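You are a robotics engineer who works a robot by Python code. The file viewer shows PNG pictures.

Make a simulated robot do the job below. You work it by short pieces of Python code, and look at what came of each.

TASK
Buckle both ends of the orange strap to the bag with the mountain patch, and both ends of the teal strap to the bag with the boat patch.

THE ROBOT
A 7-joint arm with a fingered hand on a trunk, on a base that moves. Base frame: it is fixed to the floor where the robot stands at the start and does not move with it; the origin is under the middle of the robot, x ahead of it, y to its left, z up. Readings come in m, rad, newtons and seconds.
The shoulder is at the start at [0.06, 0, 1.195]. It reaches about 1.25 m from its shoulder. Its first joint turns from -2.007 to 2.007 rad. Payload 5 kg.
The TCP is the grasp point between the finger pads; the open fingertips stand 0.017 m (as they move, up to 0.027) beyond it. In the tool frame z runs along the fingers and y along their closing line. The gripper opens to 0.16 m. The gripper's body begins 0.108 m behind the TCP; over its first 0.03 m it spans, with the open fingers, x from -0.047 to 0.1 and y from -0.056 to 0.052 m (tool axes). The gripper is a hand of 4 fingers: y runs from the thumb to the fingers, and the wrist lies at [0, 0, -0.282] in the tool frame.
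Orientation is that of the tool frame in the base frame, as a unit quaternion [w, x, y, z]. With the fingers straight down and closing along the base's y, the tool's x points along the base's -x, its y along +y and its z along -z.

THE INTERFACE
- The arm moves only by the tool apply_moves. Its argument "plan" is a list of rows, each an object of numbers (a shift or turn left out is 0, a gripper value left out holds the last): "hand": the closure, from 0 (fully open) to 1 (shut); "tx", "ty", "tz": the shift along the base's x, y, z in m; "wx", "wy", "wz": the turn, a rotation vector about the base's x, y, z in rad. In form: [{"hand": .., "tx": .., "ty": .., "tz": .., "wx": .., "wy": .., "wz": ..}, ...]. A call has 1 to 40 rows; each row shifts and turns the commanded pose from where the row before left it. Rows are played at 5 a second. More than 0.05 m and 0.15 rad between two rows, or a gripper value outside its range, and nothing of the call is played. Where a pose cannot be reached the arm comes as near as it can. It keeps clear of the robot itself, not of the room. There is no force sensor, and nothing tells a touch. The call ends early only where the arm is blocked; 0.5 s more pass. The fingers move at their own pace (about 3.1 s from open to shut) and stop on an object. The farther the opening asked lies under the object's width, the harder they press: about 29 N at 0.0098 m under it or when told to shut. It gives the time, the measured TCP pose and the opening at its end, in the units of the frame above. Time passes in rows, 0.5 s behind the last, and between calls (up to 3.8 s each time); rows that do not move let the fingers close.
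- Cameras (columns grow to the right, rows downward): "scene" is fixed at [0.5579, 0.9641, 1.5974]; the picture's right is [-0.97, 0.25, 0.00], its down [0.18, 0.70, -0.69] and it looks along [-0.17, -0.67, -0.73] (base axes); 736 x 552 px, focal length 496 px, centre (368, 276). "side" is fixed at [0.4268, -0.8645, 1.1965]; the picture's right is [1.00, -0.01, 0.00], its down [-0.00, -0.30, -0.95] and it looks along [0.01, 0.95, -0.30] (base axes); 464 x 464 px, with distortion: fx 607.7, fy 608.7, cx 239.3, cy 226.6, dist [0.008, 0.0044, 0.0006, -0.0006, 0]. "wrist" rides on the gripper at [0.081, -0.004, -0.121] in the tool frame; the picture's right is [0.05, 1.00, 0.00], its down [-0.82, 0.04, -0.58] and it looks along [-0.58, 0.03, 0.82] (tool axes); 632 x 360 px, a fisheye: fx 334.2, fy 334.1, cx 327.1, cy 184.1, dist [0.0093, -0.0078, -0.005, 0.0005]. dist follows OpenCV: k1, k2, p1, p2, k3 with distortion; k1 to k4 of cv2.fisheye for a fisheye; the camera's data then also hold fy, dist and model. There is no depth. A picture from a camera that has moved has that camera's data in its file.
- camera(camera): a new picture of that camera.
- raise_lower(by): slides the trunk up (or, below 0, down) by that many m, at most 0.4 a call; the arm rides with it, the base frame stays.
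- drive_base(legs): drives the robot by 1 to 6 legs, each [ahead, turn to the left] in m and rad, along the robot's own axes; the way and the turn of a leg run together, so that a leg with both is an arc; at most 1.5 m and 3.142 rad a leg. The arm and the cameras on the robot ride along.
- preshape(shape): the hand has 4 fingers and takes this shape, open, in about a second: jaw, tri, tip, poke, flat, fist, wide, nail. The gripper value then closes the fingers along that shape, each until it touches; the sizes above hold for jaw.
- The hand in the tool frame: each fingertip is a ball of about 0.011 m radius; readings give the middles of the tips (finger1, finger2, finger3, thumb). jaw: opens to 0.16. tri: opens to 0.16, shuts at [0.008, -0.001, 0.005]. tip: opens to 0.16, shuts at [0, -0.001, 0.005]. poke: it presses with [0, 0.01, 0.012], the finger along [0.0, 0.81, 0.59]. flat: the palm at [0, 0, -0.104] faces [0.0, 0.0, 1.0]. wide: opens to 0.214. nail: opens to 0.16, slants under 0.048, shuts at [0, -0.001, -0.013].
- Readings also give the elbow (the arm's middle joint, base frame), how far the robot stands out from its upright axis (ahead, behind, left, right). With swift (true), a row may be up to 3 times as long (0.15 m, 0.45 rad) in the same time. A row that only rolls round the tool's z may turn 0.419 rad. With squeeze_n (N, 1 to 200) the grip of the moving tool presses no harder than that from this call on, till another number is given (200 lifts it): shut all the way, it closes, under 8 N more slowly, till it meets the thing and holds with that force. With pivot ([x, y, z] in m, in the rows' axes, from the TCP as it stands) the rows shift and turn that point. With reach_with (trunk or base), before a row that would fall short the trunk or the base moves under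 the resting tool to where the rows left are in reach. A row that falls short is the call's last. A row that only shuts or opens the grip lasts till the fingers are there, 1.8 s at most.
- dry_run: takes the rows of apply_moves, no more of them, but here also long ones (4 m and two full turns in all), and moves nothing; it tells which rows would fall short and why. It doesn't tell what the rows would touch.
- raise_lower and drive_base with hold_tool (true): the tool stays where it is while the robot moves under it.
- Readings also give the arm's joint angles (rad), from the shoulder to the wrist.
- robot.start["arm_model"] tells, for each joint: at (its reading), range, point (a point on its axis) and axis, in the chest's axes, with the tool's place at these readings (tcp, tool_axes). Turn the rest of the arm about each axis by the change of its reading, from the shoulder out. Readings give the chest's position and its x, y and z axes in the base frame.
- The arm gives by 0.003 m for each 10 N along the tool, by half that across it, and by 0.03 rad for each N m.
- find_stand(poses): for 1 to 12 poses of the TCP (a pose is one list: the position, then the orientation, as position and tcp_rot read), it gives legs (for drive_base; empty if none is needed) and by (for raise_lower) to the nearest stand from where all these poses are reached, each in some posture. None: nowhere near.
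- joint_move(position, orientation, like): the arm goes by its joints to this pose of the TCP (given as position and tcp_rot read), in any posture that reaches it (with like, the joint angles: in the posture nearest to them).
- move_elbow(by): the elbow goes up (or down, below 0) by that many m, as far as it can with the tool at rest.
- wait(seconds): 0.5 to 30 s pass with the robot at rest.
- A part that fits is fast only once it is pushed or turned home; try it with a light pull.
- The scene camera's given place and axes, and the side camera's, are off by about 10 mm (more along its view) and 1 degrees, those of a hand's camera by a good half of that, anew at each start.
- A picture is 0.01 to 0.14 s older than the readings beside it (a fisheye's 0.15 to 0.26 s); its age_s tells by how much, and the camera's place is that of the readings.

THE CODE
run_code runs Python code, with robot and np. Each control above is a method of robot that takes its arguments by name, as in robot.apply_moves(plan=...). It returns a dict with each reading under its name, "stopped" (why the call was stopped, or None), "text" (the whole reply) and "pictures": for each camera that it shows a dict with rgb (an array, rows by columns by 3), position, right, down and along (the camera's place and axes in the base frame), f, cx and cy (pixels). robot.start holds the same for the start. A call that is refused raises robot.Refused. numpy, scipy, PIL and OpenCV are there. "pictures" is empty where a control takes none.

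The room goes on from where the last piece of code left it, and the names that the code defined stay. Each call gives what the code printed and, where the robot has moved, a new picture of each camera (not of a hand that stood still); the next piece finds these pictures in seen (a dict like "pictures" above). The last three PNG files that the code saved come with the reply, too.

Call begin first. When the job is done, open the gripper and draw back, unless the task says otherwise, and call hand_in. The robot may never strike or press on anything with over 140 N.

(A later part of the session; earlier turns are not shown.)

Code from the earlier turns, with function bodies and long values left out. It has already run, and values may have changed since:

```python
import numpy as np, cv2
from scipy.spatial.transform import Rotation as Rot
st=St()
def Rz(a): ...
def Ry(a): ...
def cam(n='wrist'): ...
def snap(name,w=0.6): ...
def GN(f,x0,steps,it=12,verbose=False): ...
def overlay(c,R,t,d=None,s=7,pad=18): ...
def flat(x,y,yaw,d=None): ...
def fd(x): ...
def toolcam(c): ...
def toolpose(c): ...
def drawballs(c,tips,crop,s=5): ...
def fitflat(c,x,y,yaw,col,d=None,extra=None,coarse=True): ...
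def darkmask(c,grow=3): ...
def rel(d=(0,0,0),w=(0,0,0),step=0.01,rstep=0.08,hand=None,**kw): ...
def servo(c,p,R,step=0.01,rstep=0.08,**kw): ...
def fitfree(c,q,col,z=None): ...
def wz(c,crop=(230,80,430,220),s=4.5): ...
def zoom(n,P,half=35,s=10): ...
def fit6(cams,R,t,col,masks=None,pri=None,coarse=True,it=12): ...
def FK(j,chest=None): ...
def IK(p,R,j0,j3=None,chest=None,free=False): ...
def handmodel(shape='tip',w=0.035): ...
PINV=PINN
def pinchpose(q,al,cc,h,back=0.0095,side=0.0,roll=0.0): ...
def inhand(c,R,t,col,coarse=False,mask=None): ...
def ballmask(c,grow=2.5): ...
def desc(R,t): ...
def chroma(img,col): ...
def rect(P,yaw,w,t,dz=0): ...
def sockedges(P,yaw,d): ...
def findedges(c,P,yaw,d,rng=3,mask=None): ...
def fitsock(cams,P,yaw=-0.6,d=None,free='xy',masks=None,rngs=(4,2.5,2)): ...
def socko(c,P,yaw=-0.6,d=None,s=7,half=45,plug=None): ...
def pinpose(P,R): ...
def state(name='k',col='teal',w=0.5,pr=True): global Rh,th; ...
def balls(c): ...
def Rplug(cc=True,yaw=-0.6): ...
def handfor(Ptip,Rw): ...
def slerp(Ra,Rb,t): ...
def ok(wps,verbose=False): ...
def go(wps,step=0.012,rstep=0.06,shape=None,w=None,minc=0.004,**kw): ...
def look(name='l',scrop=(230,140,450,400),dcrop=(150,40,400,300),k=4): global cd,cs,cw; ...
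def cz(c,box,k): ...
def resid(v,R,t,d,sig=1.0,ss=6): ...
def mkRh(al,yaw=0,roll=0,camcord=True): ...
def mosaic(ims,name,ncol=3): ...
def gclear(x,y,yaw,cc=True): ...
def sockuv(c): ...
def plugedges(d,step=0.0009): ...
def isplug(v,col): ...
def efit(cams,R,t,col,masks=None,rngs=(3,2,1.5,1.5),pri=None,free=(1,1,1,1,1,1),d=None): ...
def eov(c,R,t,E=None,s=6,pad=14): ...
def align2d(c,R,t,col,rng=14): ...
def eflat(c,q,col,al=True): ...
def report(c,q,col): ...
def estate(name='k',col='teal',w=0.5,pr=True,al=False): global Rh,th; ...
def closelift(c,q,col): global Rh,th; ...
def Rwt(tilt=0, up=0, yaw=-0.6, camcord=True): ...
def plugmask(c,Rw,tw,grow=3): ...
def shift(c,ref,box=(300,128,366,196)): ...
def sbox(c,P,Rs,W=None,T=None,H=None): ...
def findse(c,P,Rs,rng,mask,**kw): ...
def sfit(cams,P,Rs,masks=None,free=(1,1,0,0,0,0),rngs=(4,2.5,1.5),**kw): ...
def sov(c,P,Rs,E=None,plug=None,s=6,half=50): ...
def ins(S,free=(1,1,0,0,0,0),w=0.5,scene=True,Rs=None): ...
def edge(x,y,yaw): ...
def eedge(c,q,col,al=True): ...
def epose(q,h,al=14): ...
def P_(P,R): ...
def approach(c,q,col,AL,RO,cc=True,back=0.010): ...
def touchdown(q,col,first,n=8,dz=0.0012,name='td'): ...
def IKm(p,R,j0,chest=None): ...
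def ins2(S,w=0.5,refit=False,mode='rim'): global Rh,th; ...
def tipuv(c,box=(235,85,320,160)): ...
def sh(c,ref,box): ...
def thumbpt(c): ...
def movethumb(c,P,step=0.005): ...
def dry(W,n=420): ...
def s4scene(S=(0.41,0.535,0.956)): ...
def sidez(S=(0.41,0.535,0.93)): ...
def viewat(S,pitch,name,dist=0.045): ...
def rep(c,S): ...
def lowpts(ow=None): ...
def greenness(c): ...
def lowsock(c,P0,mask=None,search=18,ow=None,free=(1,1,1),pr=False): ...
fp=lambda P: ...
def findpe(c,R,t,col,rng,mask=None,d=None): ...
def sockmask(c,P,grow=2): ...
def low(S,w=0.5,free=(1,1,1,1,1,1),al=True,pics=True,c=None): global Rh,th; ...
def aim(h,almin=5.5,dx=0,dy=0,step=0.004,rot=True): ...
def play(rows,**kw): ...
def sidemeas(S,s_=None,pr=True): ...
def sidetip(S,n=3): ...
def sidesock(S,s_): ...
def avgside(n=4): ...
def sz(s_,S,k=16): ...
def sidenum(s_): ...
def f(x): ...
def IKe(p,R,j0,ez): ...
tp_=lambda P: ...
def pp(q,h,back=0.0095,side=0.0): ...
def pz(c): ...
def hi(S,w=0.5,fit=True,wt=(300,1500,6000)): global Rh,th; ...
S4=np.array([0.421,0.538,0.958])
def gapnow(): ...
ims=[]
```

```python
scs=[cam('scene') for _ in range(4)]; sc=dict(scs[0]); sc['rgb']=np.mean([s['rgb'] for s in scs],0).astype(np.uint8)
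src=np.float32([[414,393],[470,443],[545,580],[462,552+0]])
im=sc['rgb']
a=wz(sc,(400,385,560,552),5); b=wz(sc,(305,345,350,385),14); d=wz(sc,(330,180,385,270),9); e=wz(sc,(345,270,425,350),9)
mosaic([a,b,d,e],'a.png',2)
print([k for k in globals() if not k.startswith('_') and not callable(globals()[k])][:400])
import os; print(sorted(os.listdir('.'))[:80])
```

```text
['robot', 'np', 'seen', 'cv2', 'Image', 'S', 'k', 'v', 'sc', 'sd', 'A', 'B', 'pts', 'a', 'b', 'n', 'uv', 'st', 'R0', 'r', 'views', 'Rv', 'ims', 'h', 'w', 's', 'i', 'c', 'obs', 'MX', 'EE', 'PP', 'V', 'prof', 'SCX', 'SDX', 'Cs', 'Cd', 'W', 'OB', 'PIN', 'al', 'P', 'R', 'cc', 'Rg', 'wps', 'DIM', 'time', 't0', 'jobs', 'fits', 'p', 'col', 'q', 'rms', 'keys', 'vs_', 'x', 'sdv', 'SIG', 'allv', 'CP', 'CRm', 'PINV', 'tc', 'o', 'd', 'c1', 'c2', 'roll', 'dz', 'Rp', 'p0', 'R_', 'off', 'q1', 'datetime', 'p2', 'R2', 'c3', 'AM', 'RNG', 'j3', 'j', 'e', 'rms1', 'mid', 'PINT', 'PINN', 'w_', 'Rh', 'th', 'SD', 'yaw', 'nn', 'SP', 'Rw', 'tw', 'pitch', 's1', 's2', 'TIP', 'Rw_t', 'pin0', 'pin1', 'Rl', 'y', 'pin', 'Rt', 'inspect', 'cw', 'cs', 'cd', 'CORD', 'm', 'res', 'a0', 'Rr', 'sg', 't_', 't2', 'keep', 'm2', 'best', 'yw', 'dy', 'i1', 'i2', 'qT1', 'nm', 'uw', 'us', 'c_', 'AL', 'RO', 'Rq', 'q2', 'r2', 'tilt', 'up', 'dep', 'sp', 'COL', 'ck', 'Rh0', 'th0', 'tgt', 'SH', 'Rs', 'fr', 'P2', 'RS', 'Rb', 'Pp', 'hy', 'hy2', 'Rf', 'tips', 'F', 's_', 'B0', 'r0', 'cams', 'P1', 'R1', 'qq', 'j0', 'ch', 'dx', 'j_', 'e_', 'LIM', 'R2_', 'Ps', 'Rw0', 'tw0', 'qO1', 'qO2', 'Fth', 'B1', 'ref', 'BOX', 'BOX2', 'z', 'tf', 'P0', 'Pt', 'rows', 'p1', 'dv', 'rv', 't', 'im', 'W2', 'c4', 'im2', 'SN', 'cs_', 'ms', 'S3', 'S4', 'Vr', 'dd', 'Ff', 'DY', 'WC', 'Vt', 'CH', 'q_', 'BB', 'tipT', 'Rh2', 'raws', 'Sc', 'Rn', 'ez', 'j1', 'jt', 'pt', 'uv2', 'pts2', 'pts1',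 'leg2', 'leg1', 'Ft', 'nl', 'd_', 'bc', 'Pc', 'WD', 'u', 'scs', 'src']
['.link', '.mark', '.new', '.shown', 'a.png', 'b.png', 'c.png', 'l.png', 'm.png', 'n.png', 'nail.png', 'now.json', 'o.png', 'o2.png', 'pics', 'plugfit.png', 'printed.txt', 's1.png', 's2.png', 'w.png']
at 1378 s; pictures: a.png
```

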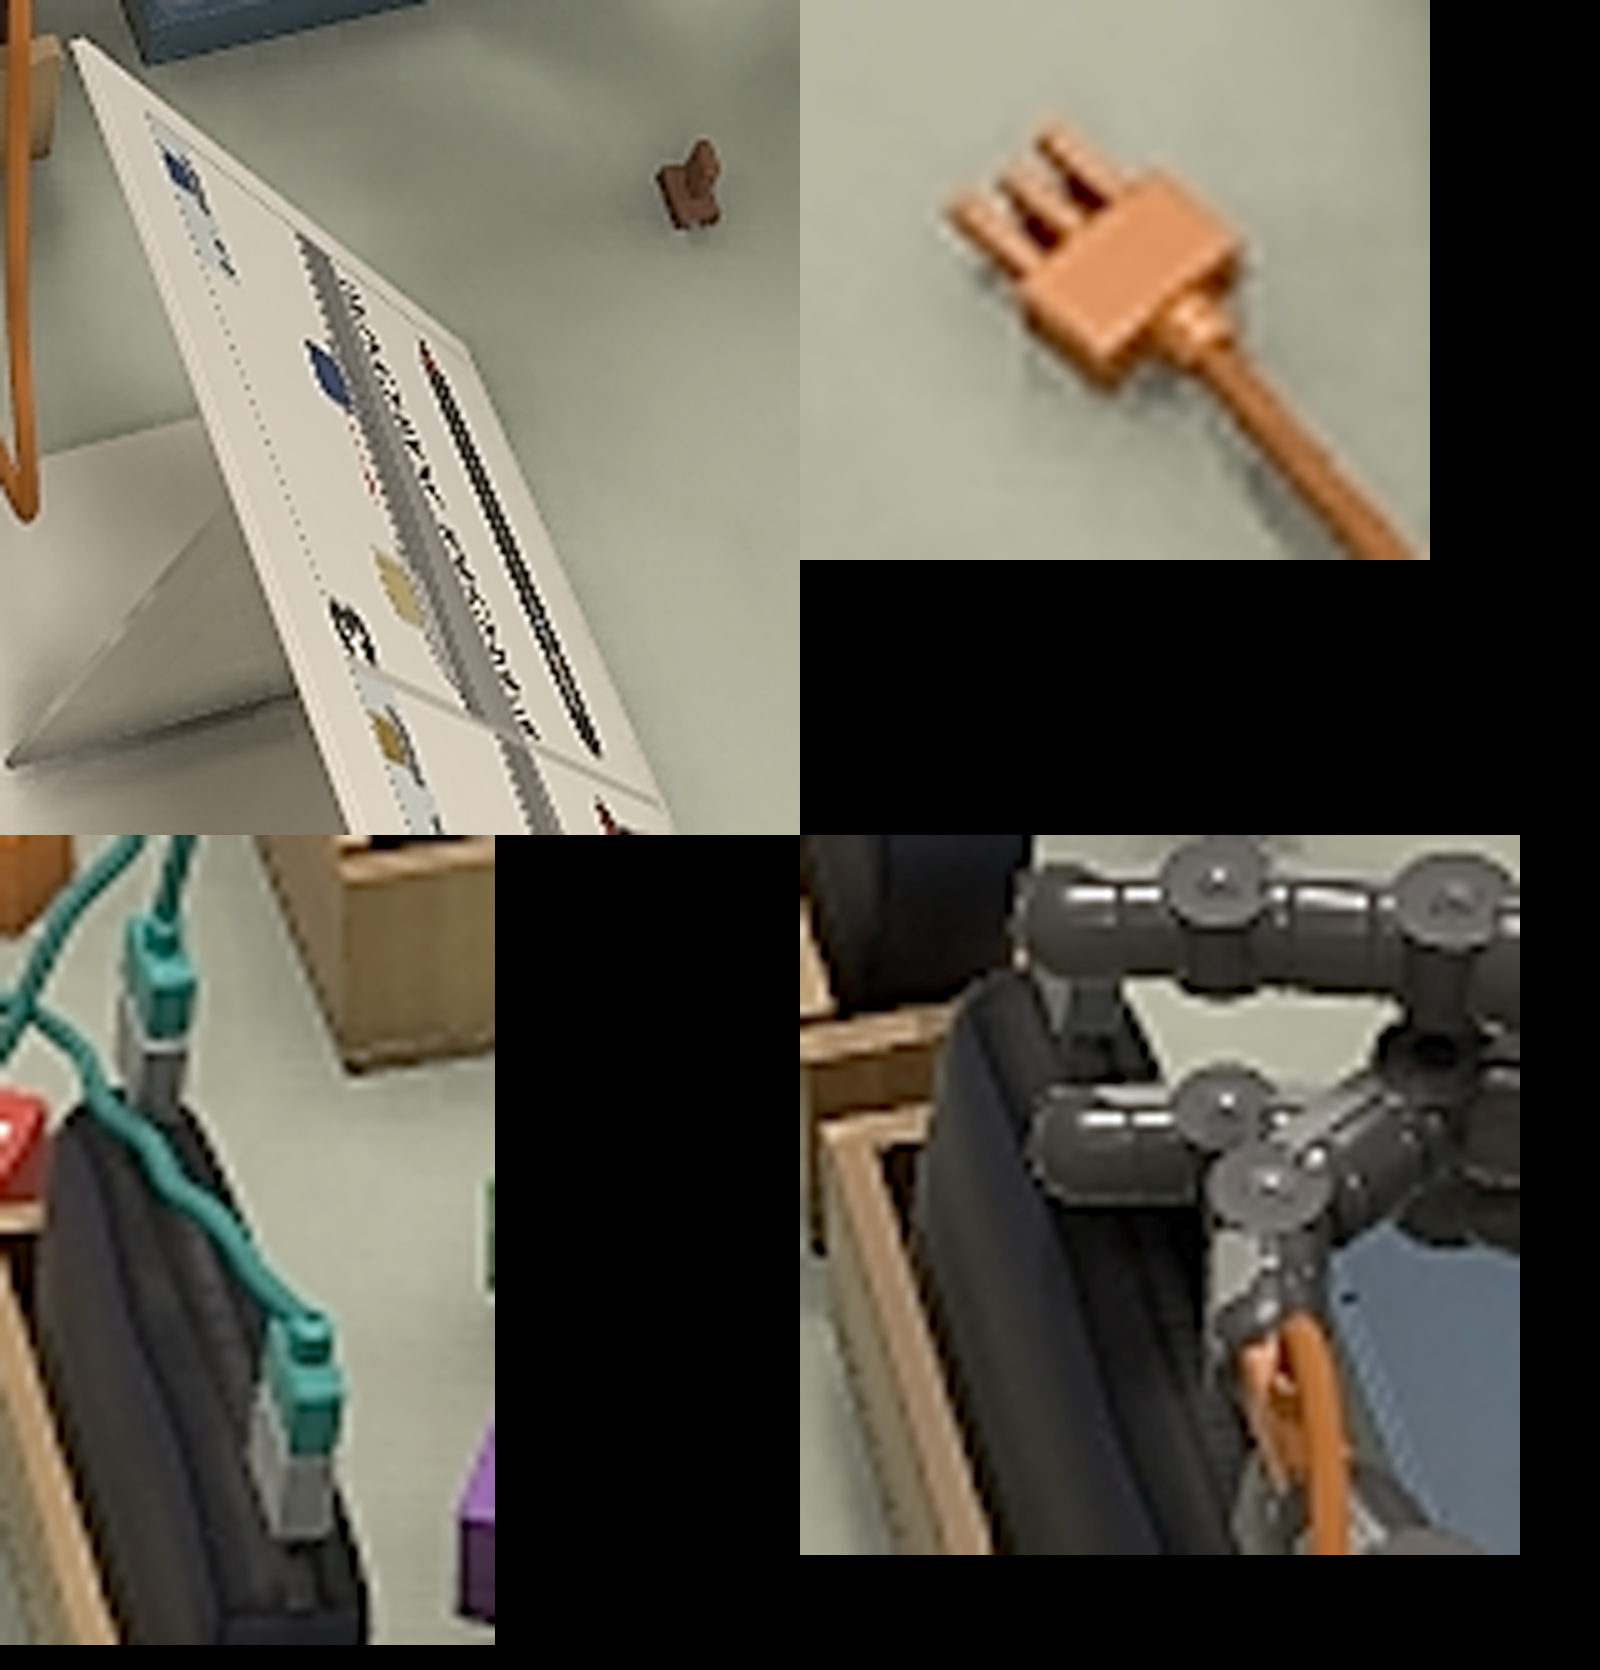

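```python
def about(pt,wdeg,d=(0,0,0),step=0.002,rstep=0.012):
    p=np.array(st.r['position']); w=np.radians(wdeg); Rr=Rot.from_rotvec(w).as_matrix()
    return rel(Rr@(p-pt)+pt-p+np.array(d),w,step=step,rstep=rstep)
rel((0.0004,0,-0.0125),step=0.002)
ims=[]; c=gapnow(); ims.append(hi.raw)
about(low.tip,(2,0,0)); c=gapnow(); ims.append(hi.raw)
rel((0,0,-0.003),step=0.0015); c=gapnow(); ims.append(hi.raw)
mosaic(ims+[hi.side],'a.png',2)
```

```text
   alpha 5.8  yaw 1.2 roll 1.6  pinch in plug frame[-0.0009 -0.0077 -0.0009] rms 0.57 n 158
rim [0.4034 0.5364 0.9565] 14 sil [0.4035 0.5376 0.9565] 97 | tip-sock [-0.5  0.6  0.1] ray [-0.4  0.6] rot [-0.3  2.  -0.1] al 2.7 tcp [0.4143 0.5363 0.9798] w 0.0166
   alpha 6.9  yaw 2.0 roll 1.7  pinch in plug frame[-0.001  -0.0076 -0.001 ] rms 0.59 n 152
rim [0.4035 0.5345 0.9565] 14 sil [0.4035 0.5376 0.9565] 94 | tip-sock [-0.4  1.   0.3] ray [-0.2  0.9] rot [0.8 1.  0. ] al 2.8 tcp [0.4139 0.5358 0.9799] w 0.0166
   alpha 7.0  yaw 2.3 roll 1.7  pinch in plug frame[-0.0011 -0.0073 -0.0009] rms 0.60 n 156
rim [0.4035 0.5353 0.9565] 12 sil [0.403  0.5381 0.9565] 81 | tip-sock [ 0.3  1.2 -0.4] ray [-0.   1.2] rot [ 0.6  0.8 -0. ] al 2.8 tcp [0.4142 0.5366 0.979 ] w 0.0166
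at 1383 s; pictures: scene, wrist, side, a.png
```

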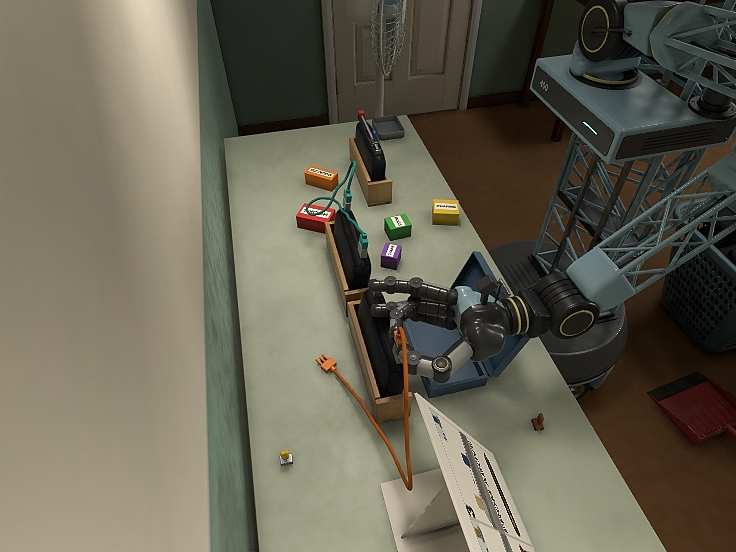

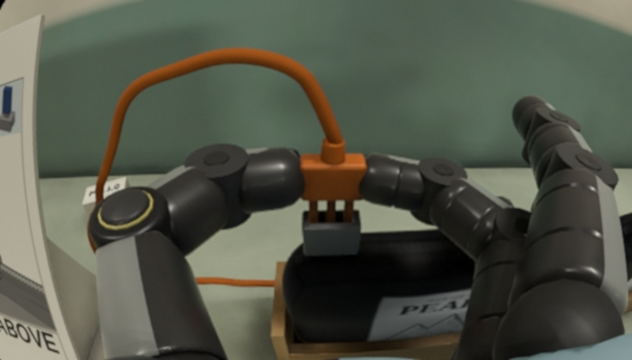

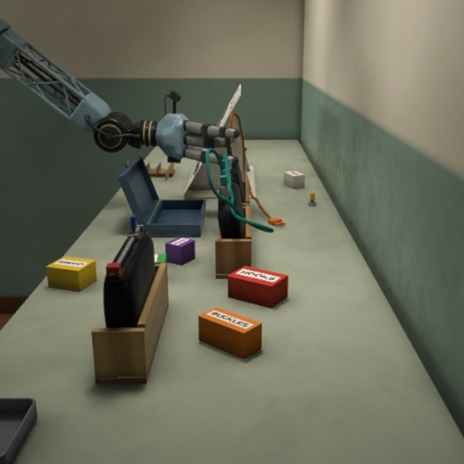

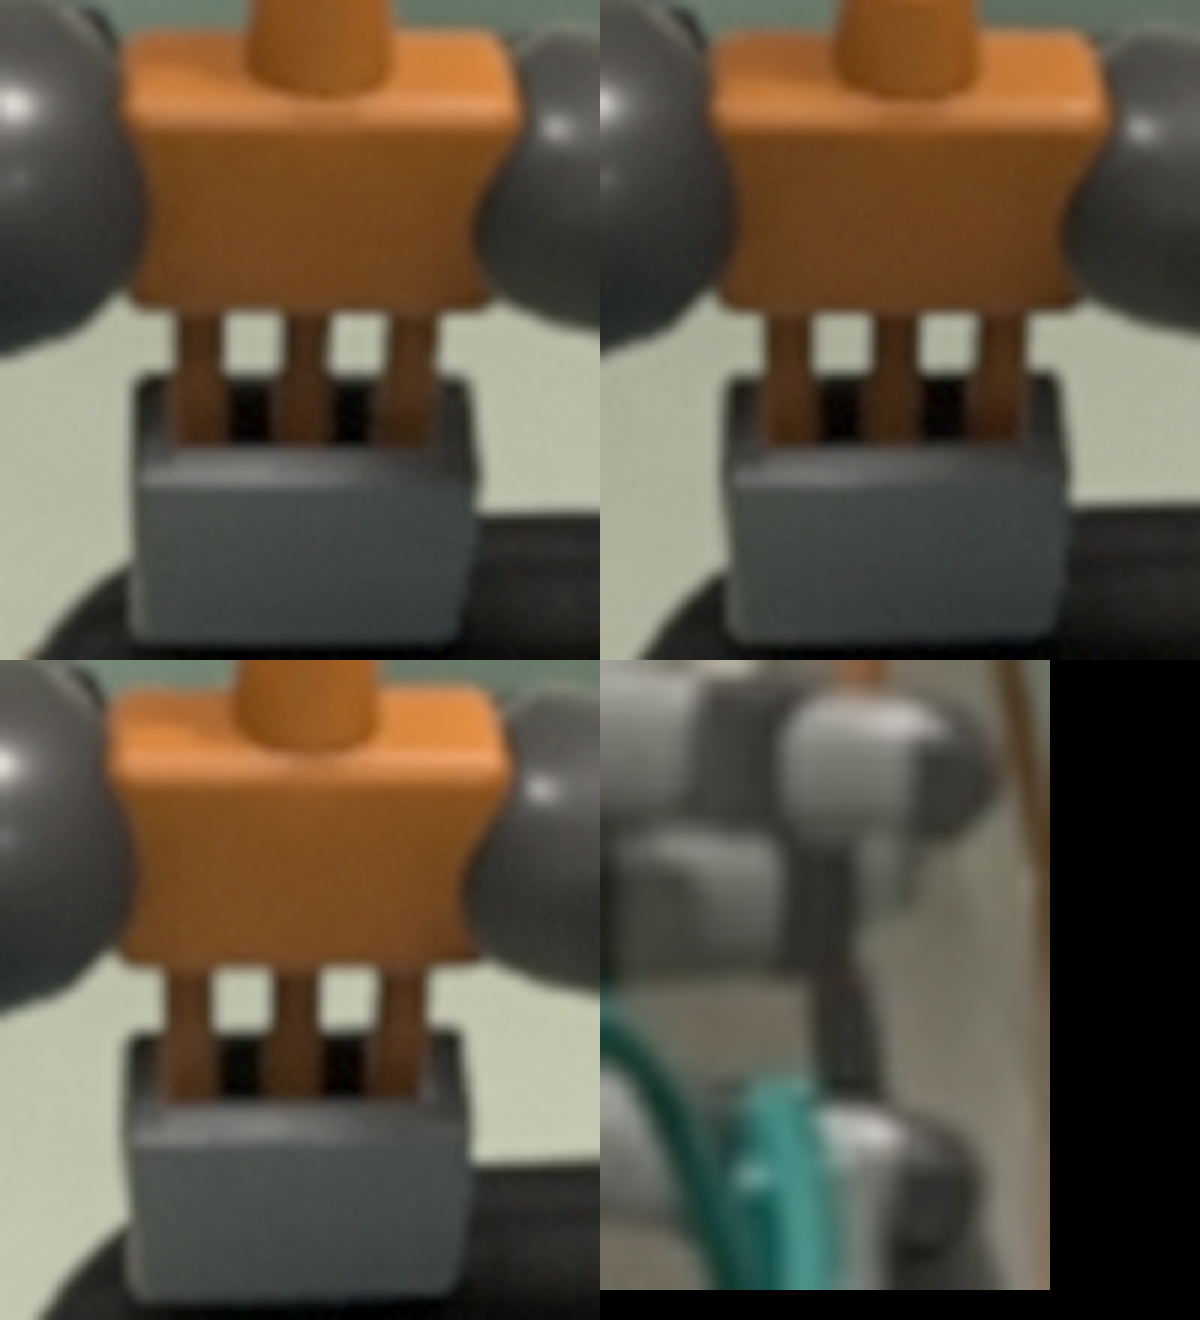

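```python
def wiggle(n=30,ax=0.0012,ay=0.0005,ar=1.5,aw=1.5,dz=0.0,per=(6,7.5,10,15),**kw):
    t=np.arange(n+1); f=lambda a,p:a*np.sin(2*np.pi*t/p)
    X=np.c_[f(ax,per[0]),f(ay,per[1]),dz*t/n,np.radians(f(ar,per[2])),0*t,np.radians(f(aw,per[3]))]; X[-1,[0,1,3,4,5]]=0
    D=np.diff(X,axis=0); rows=[dict(zip(('tx','ty','tz','wx','wy','wz'),map(float,d))) for d in D]
    return play(rows,pivot=[float(v) for v in low.tip-toolpose(low.c)[0]],**kw)
about(low.tip,(-0.7,0,0),d=(0.0006,0.0005,-0.0005))
wiggle(); c=gapnow(); sidetip(S4)
mosaic([hi.raw,hi.im,hi.side,hi.wide],'a.png',2)
```

```text
alpha 10.2  yaw 2.3 roll 1.8  pinch in plug frame[-0.001  -0.0074 -0.001 ] rms 0.61 n 139
rim [0.4038 0.5375 0.9565] 11 sil [0.4045 0.5388 0.9565] 96 | tip-sock [ 1.5  0.5 -1.6] ray [0.1 0.5] rot [-0.1 -2.2 -0. ] al 3.0 tcp [0.4156 0.5374 0.9778] w 0.0173
side: model tip 230.76 148.58 sock 230.05 147.98 | 143:235.43(10) 144:234.90(10) 145:234.40(9) 146:234.24(9) 147:233.67(9) 148:232.86(9) 149:232.67(9)
at 1391 s; pictures: scene, wrist, side, a.png
```

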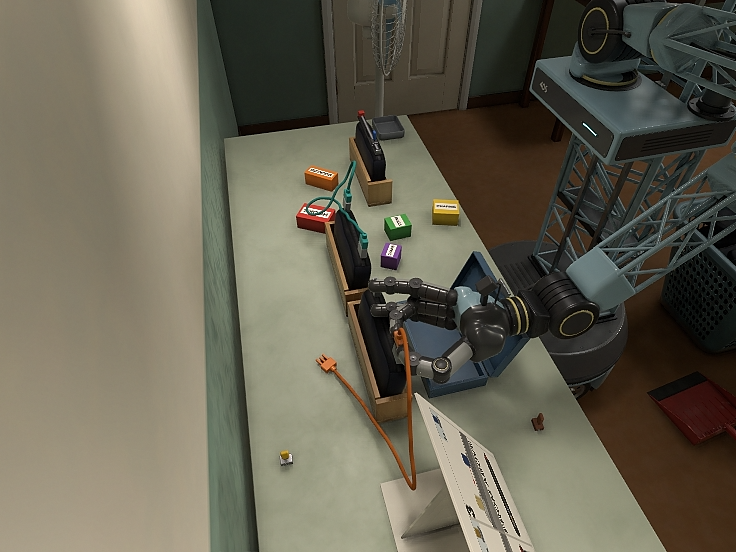

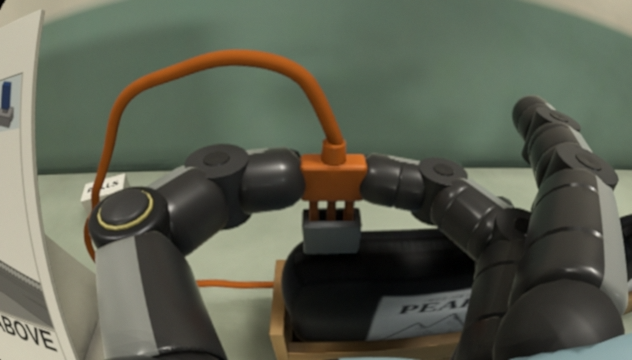

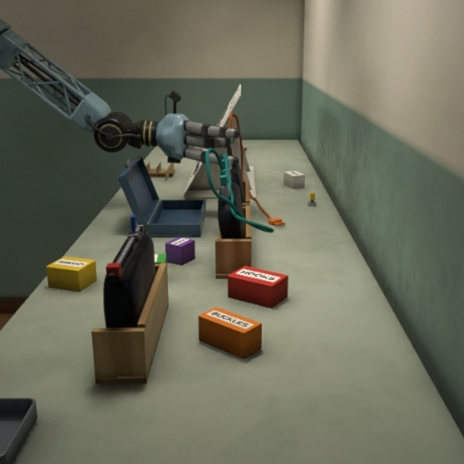

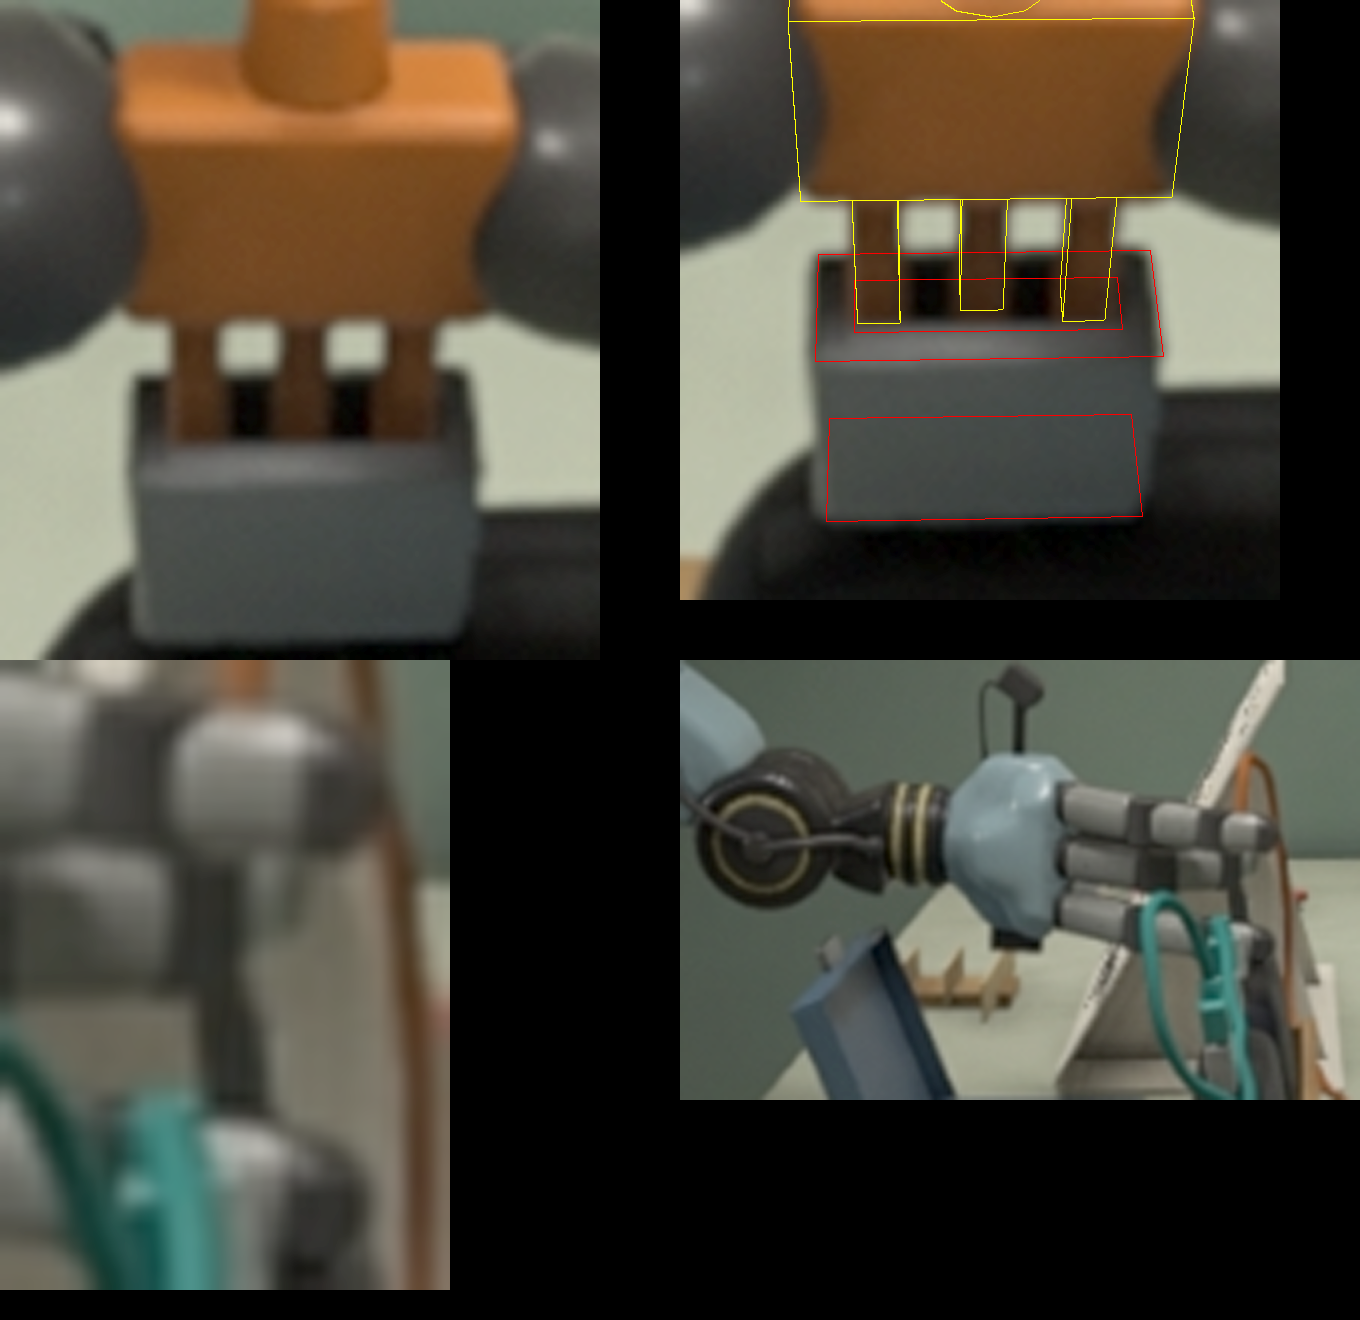

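```python
wiggle(dz=-0.002); c=gapnow(); sidetip(S4)
mosaic([hi.raw,hi.im,hi.side,hi.wide],'a.png',2)
```

```text
alpha 15.6  yaw 2.6 roll 2.0  pinch in plug frame[-0.0011 -0.007  -0.001 ] rms 0.48 n 117
rim [0.4057 0.5392 0.9565] 2 sil [0.405  0.5393 0.9565] 96 | tip-sock [ 2.6  0.3 -3.5] ray [-0.7  0.5] rot [-0.6 -7.6 -0.2] al 3.0 tcp [0.4152 0.538  0.9753] w 0.0172
side: model tip 231.43 149.26 sock 230.21 147.88 | 144:234.86(24) 145:234.89(26) 146:234.96(27) 147:235.07(28) 148:235.13(28) 149:235.23(29) 150:235.27(29)
at 1398 s; pictures: scene, wrist, side, a.png
```

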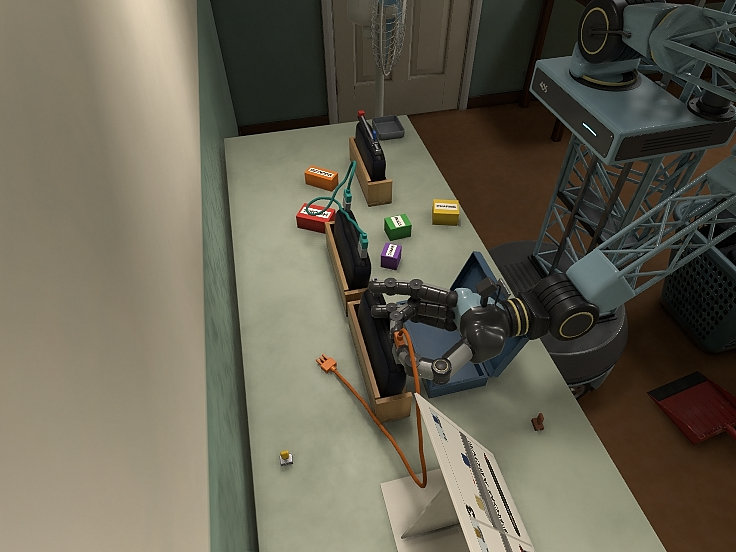

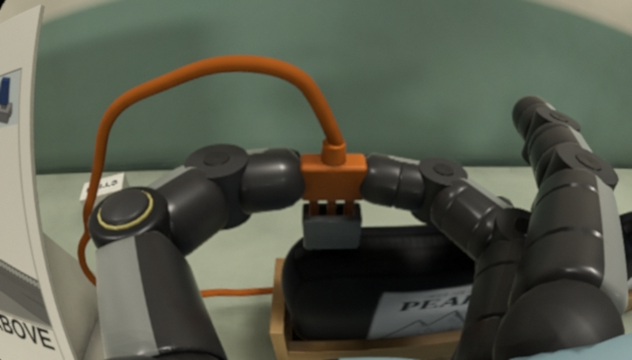

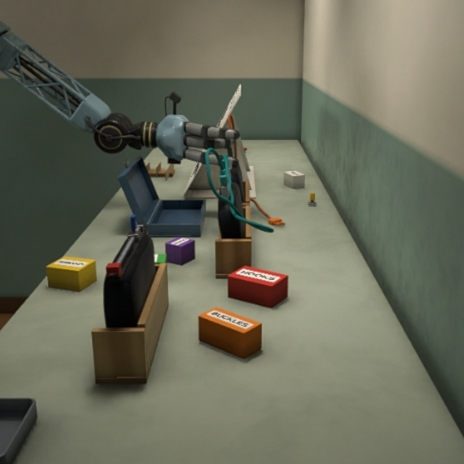

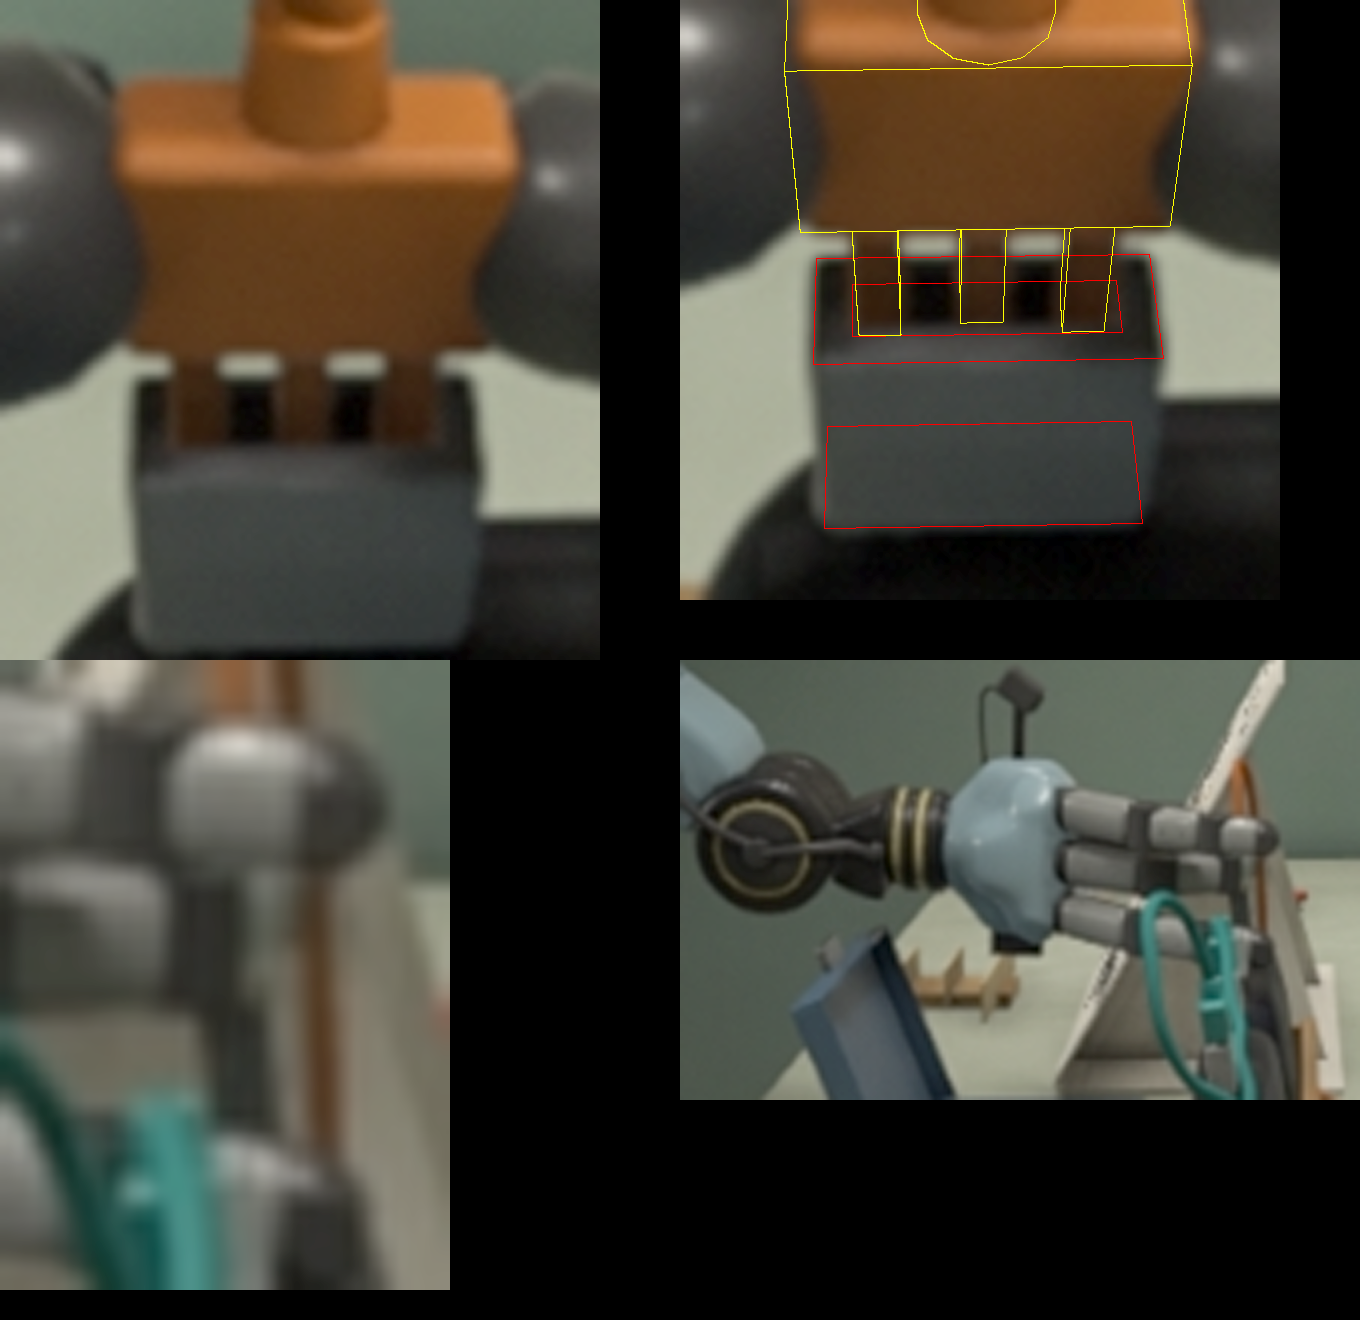

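```python
rel((0.001,0,0)); wiggle(dz=-0.003); c=gapnow(); sidetip(S4)
mosaic([hi.raw,hi.im,hi.side,hi.wide],'a.png',2)
```

```text
alpha 12.7  yaw 1.6 roll 1.9  pinch in plug frame[-0.0009 -0.0073 -0.0009] rms 0.27 n 50
rim [0.4048 0.5395 0.9565] 1 sil [0.4069 0.5387 0.9565] 85 | tip-sock [-0.1  0.5 -6.9] ray [-6.8  1. ] rot [-0.2 -4.6 -0.2] al 3.1 tcp [0.4158 0.5376 0.9722] w 0.0171
side: model tip 231.81 150.85 sock 231.58 147.97 | 145:236.20(9) 146:236.07(9) 147:236.01(9) 148:236.04(9) 149:235.90(9) 150:234.39(9) 151:233.72(9)
at 1405 s; pictures: scene, wrist, side, a.png
```

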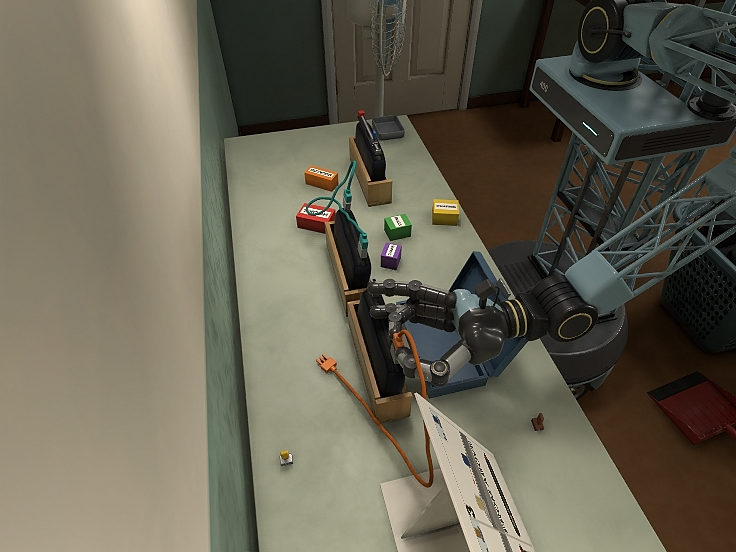

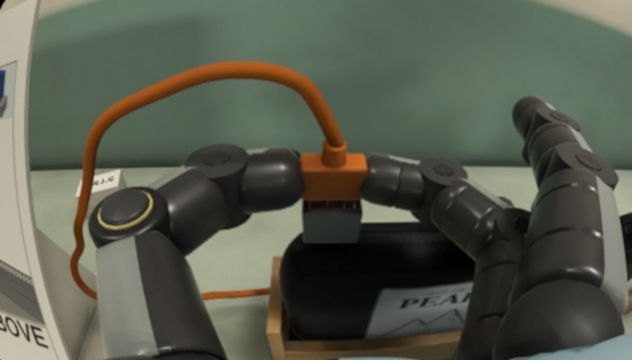

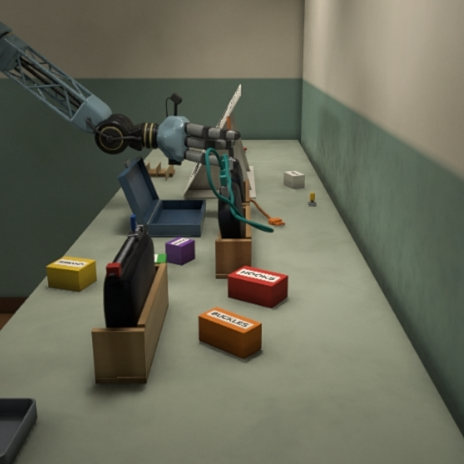

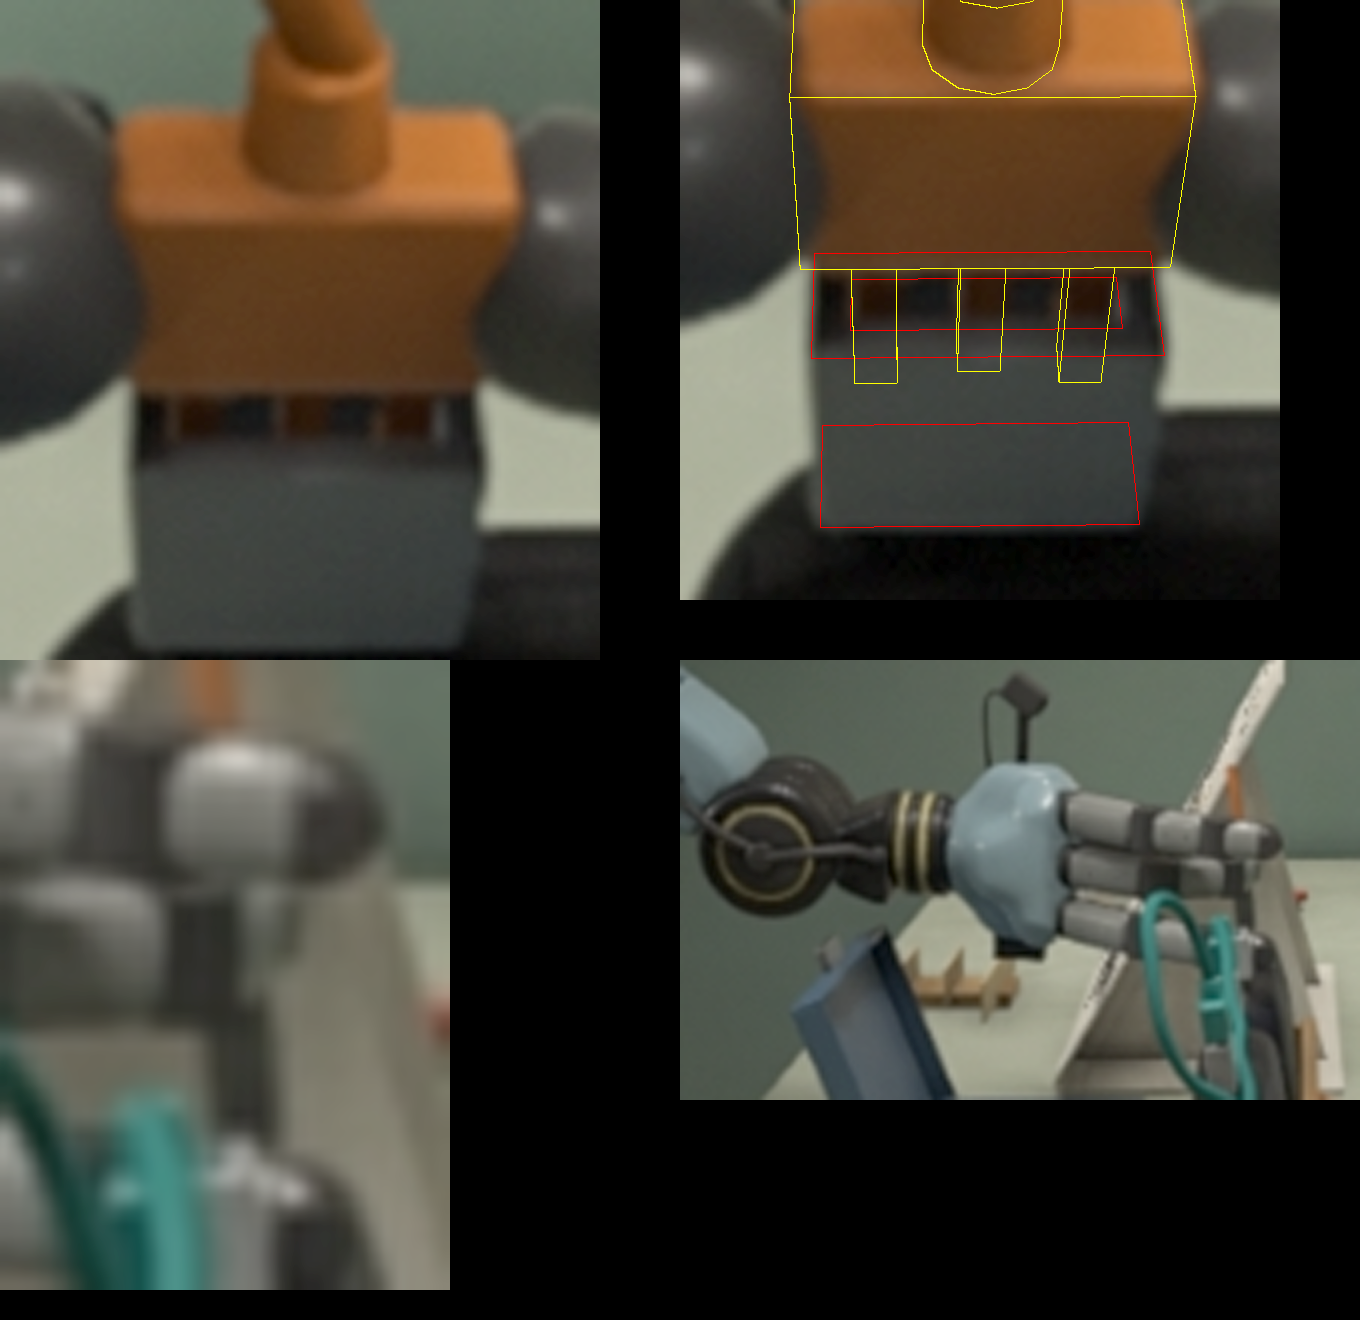

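```python
rel((0,0,0.0025))
pin=toolpose(low.c)[0]+toolpose(low.c)[1]@PINV+(np.array(st.r['position'])-toolpose(low.c)[0])
about(pin,(-0.6,3,0),d=(0.015,0.0,0.0012),step=0.002,rstep=0.01)
RS=Rz(-0.6)@Ry(1.5)
def gapnow(x=0.419,z=0.958):
    return hi((x,0.5392+st.r['position'][1]-0.5383,z),wt=(300,300,3000),fit=False)
c=gapnow()
mosaic([hi.raw,hi.im,hi.side,hi.wide],'a.png',2)
```

```text
rim [0.4176 0.5376 0.958 ] 5 sil [0.4184 0.5378 0.958 ] 88 | tip-sock [ 1.9  0.5 -7.7] ray [-5.8  1. ] rot [-0.5 -8.4  0.4] al 5.8 tcp [0.4295 0.5368 0.9724] w 0.0173
at 1408 s; pictures: scene, wrist, side, a.png
```

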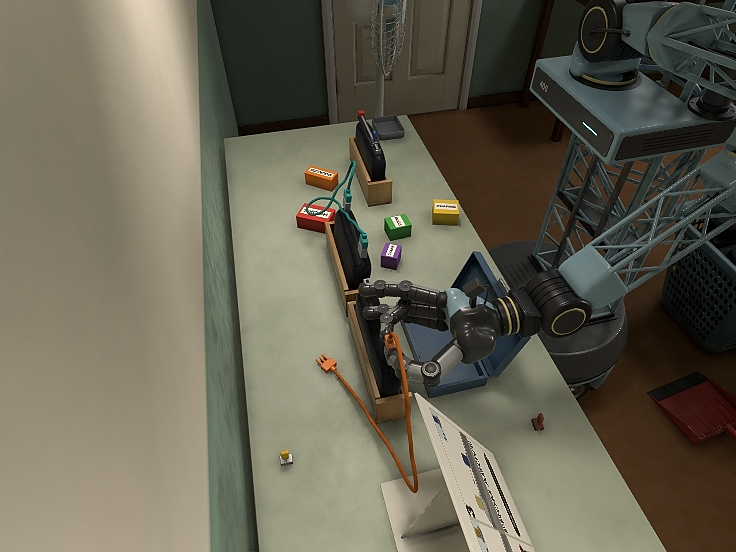

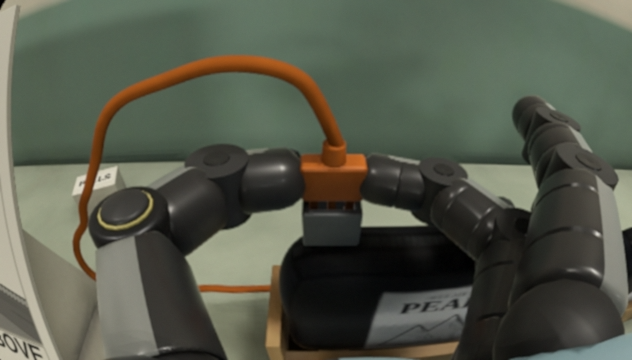

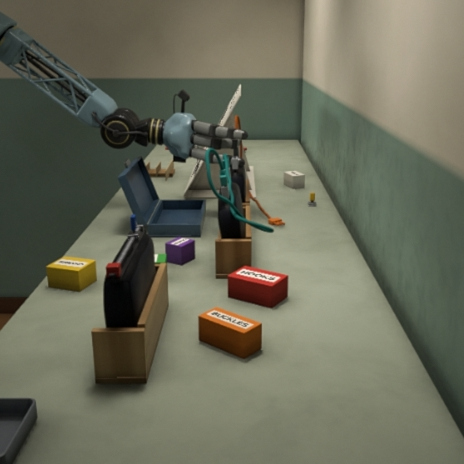

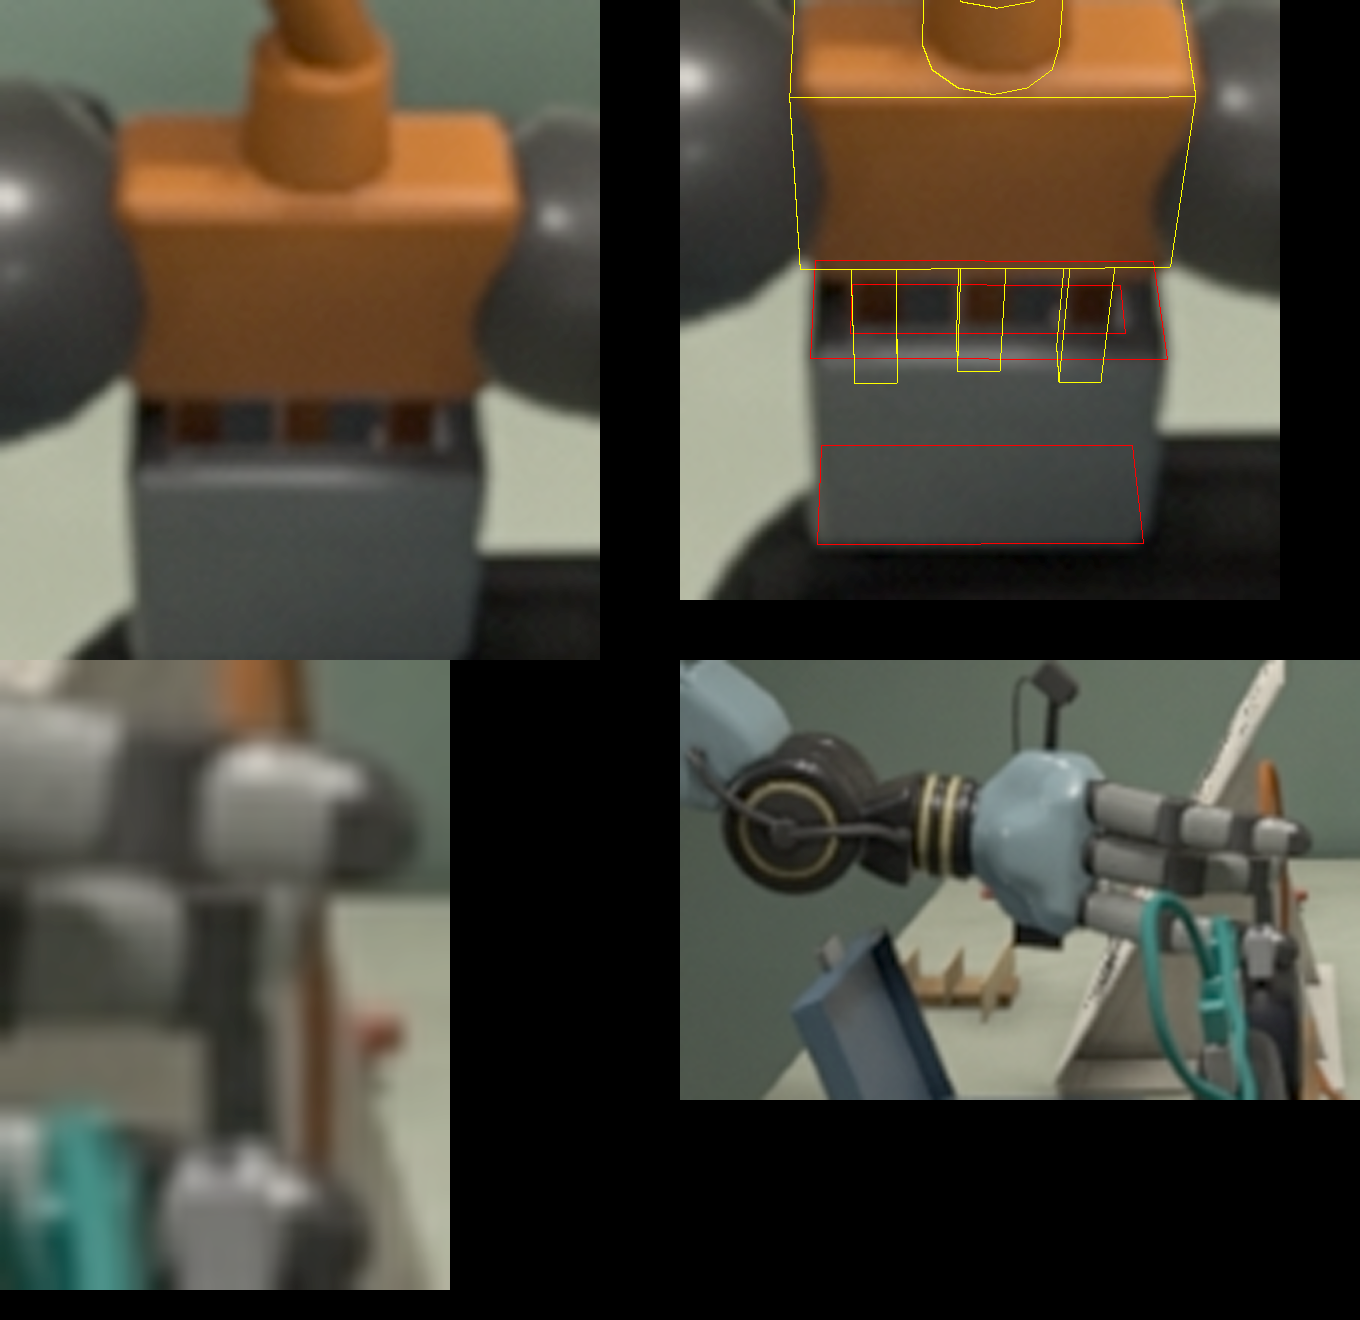

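```python
def pinnow():
    p0,R_=toolpose(low.c); return np.array(st.r['position'])+R_@PINV
about(pinnow(),(0,3,0),d=(0.001,0,0),step=0.002,rstep=0.015)
c=gapnow(); im0=hi.raw
wiggle(dz=-0.005,ax=0.001,ar=1.0,aw=1.0); c=gapnow()
mosaic([im0,hi.raw,hi.side,hi.wide],'a.png',2)
```

```text
rim [0.4198 0.5375 0.958 ] 4 sil [0.4202 0.5375 0.958 ] 85 | tip-sock [ 0.7  0.5 -7.2] ray [-5.7  0.9] rot [-0.4 -5.3  0.2] al 8.9 tcp [0.4314 0.5364 0.9724] w 0.0173
rim [0.4185 0.5402 0.958 ] 5 sil [0.4195 0.539  0.958 ] 83 | tip-sock [  1.3   0.3 -10. ] ray [-7.6  1. ] rot [-0.8 -5.1  0.1] al 9.0 tcp [0.4312 0.538  0.9696] w 0.0174
at 1417 s; pictures: scene, wrist, side, a.png
```

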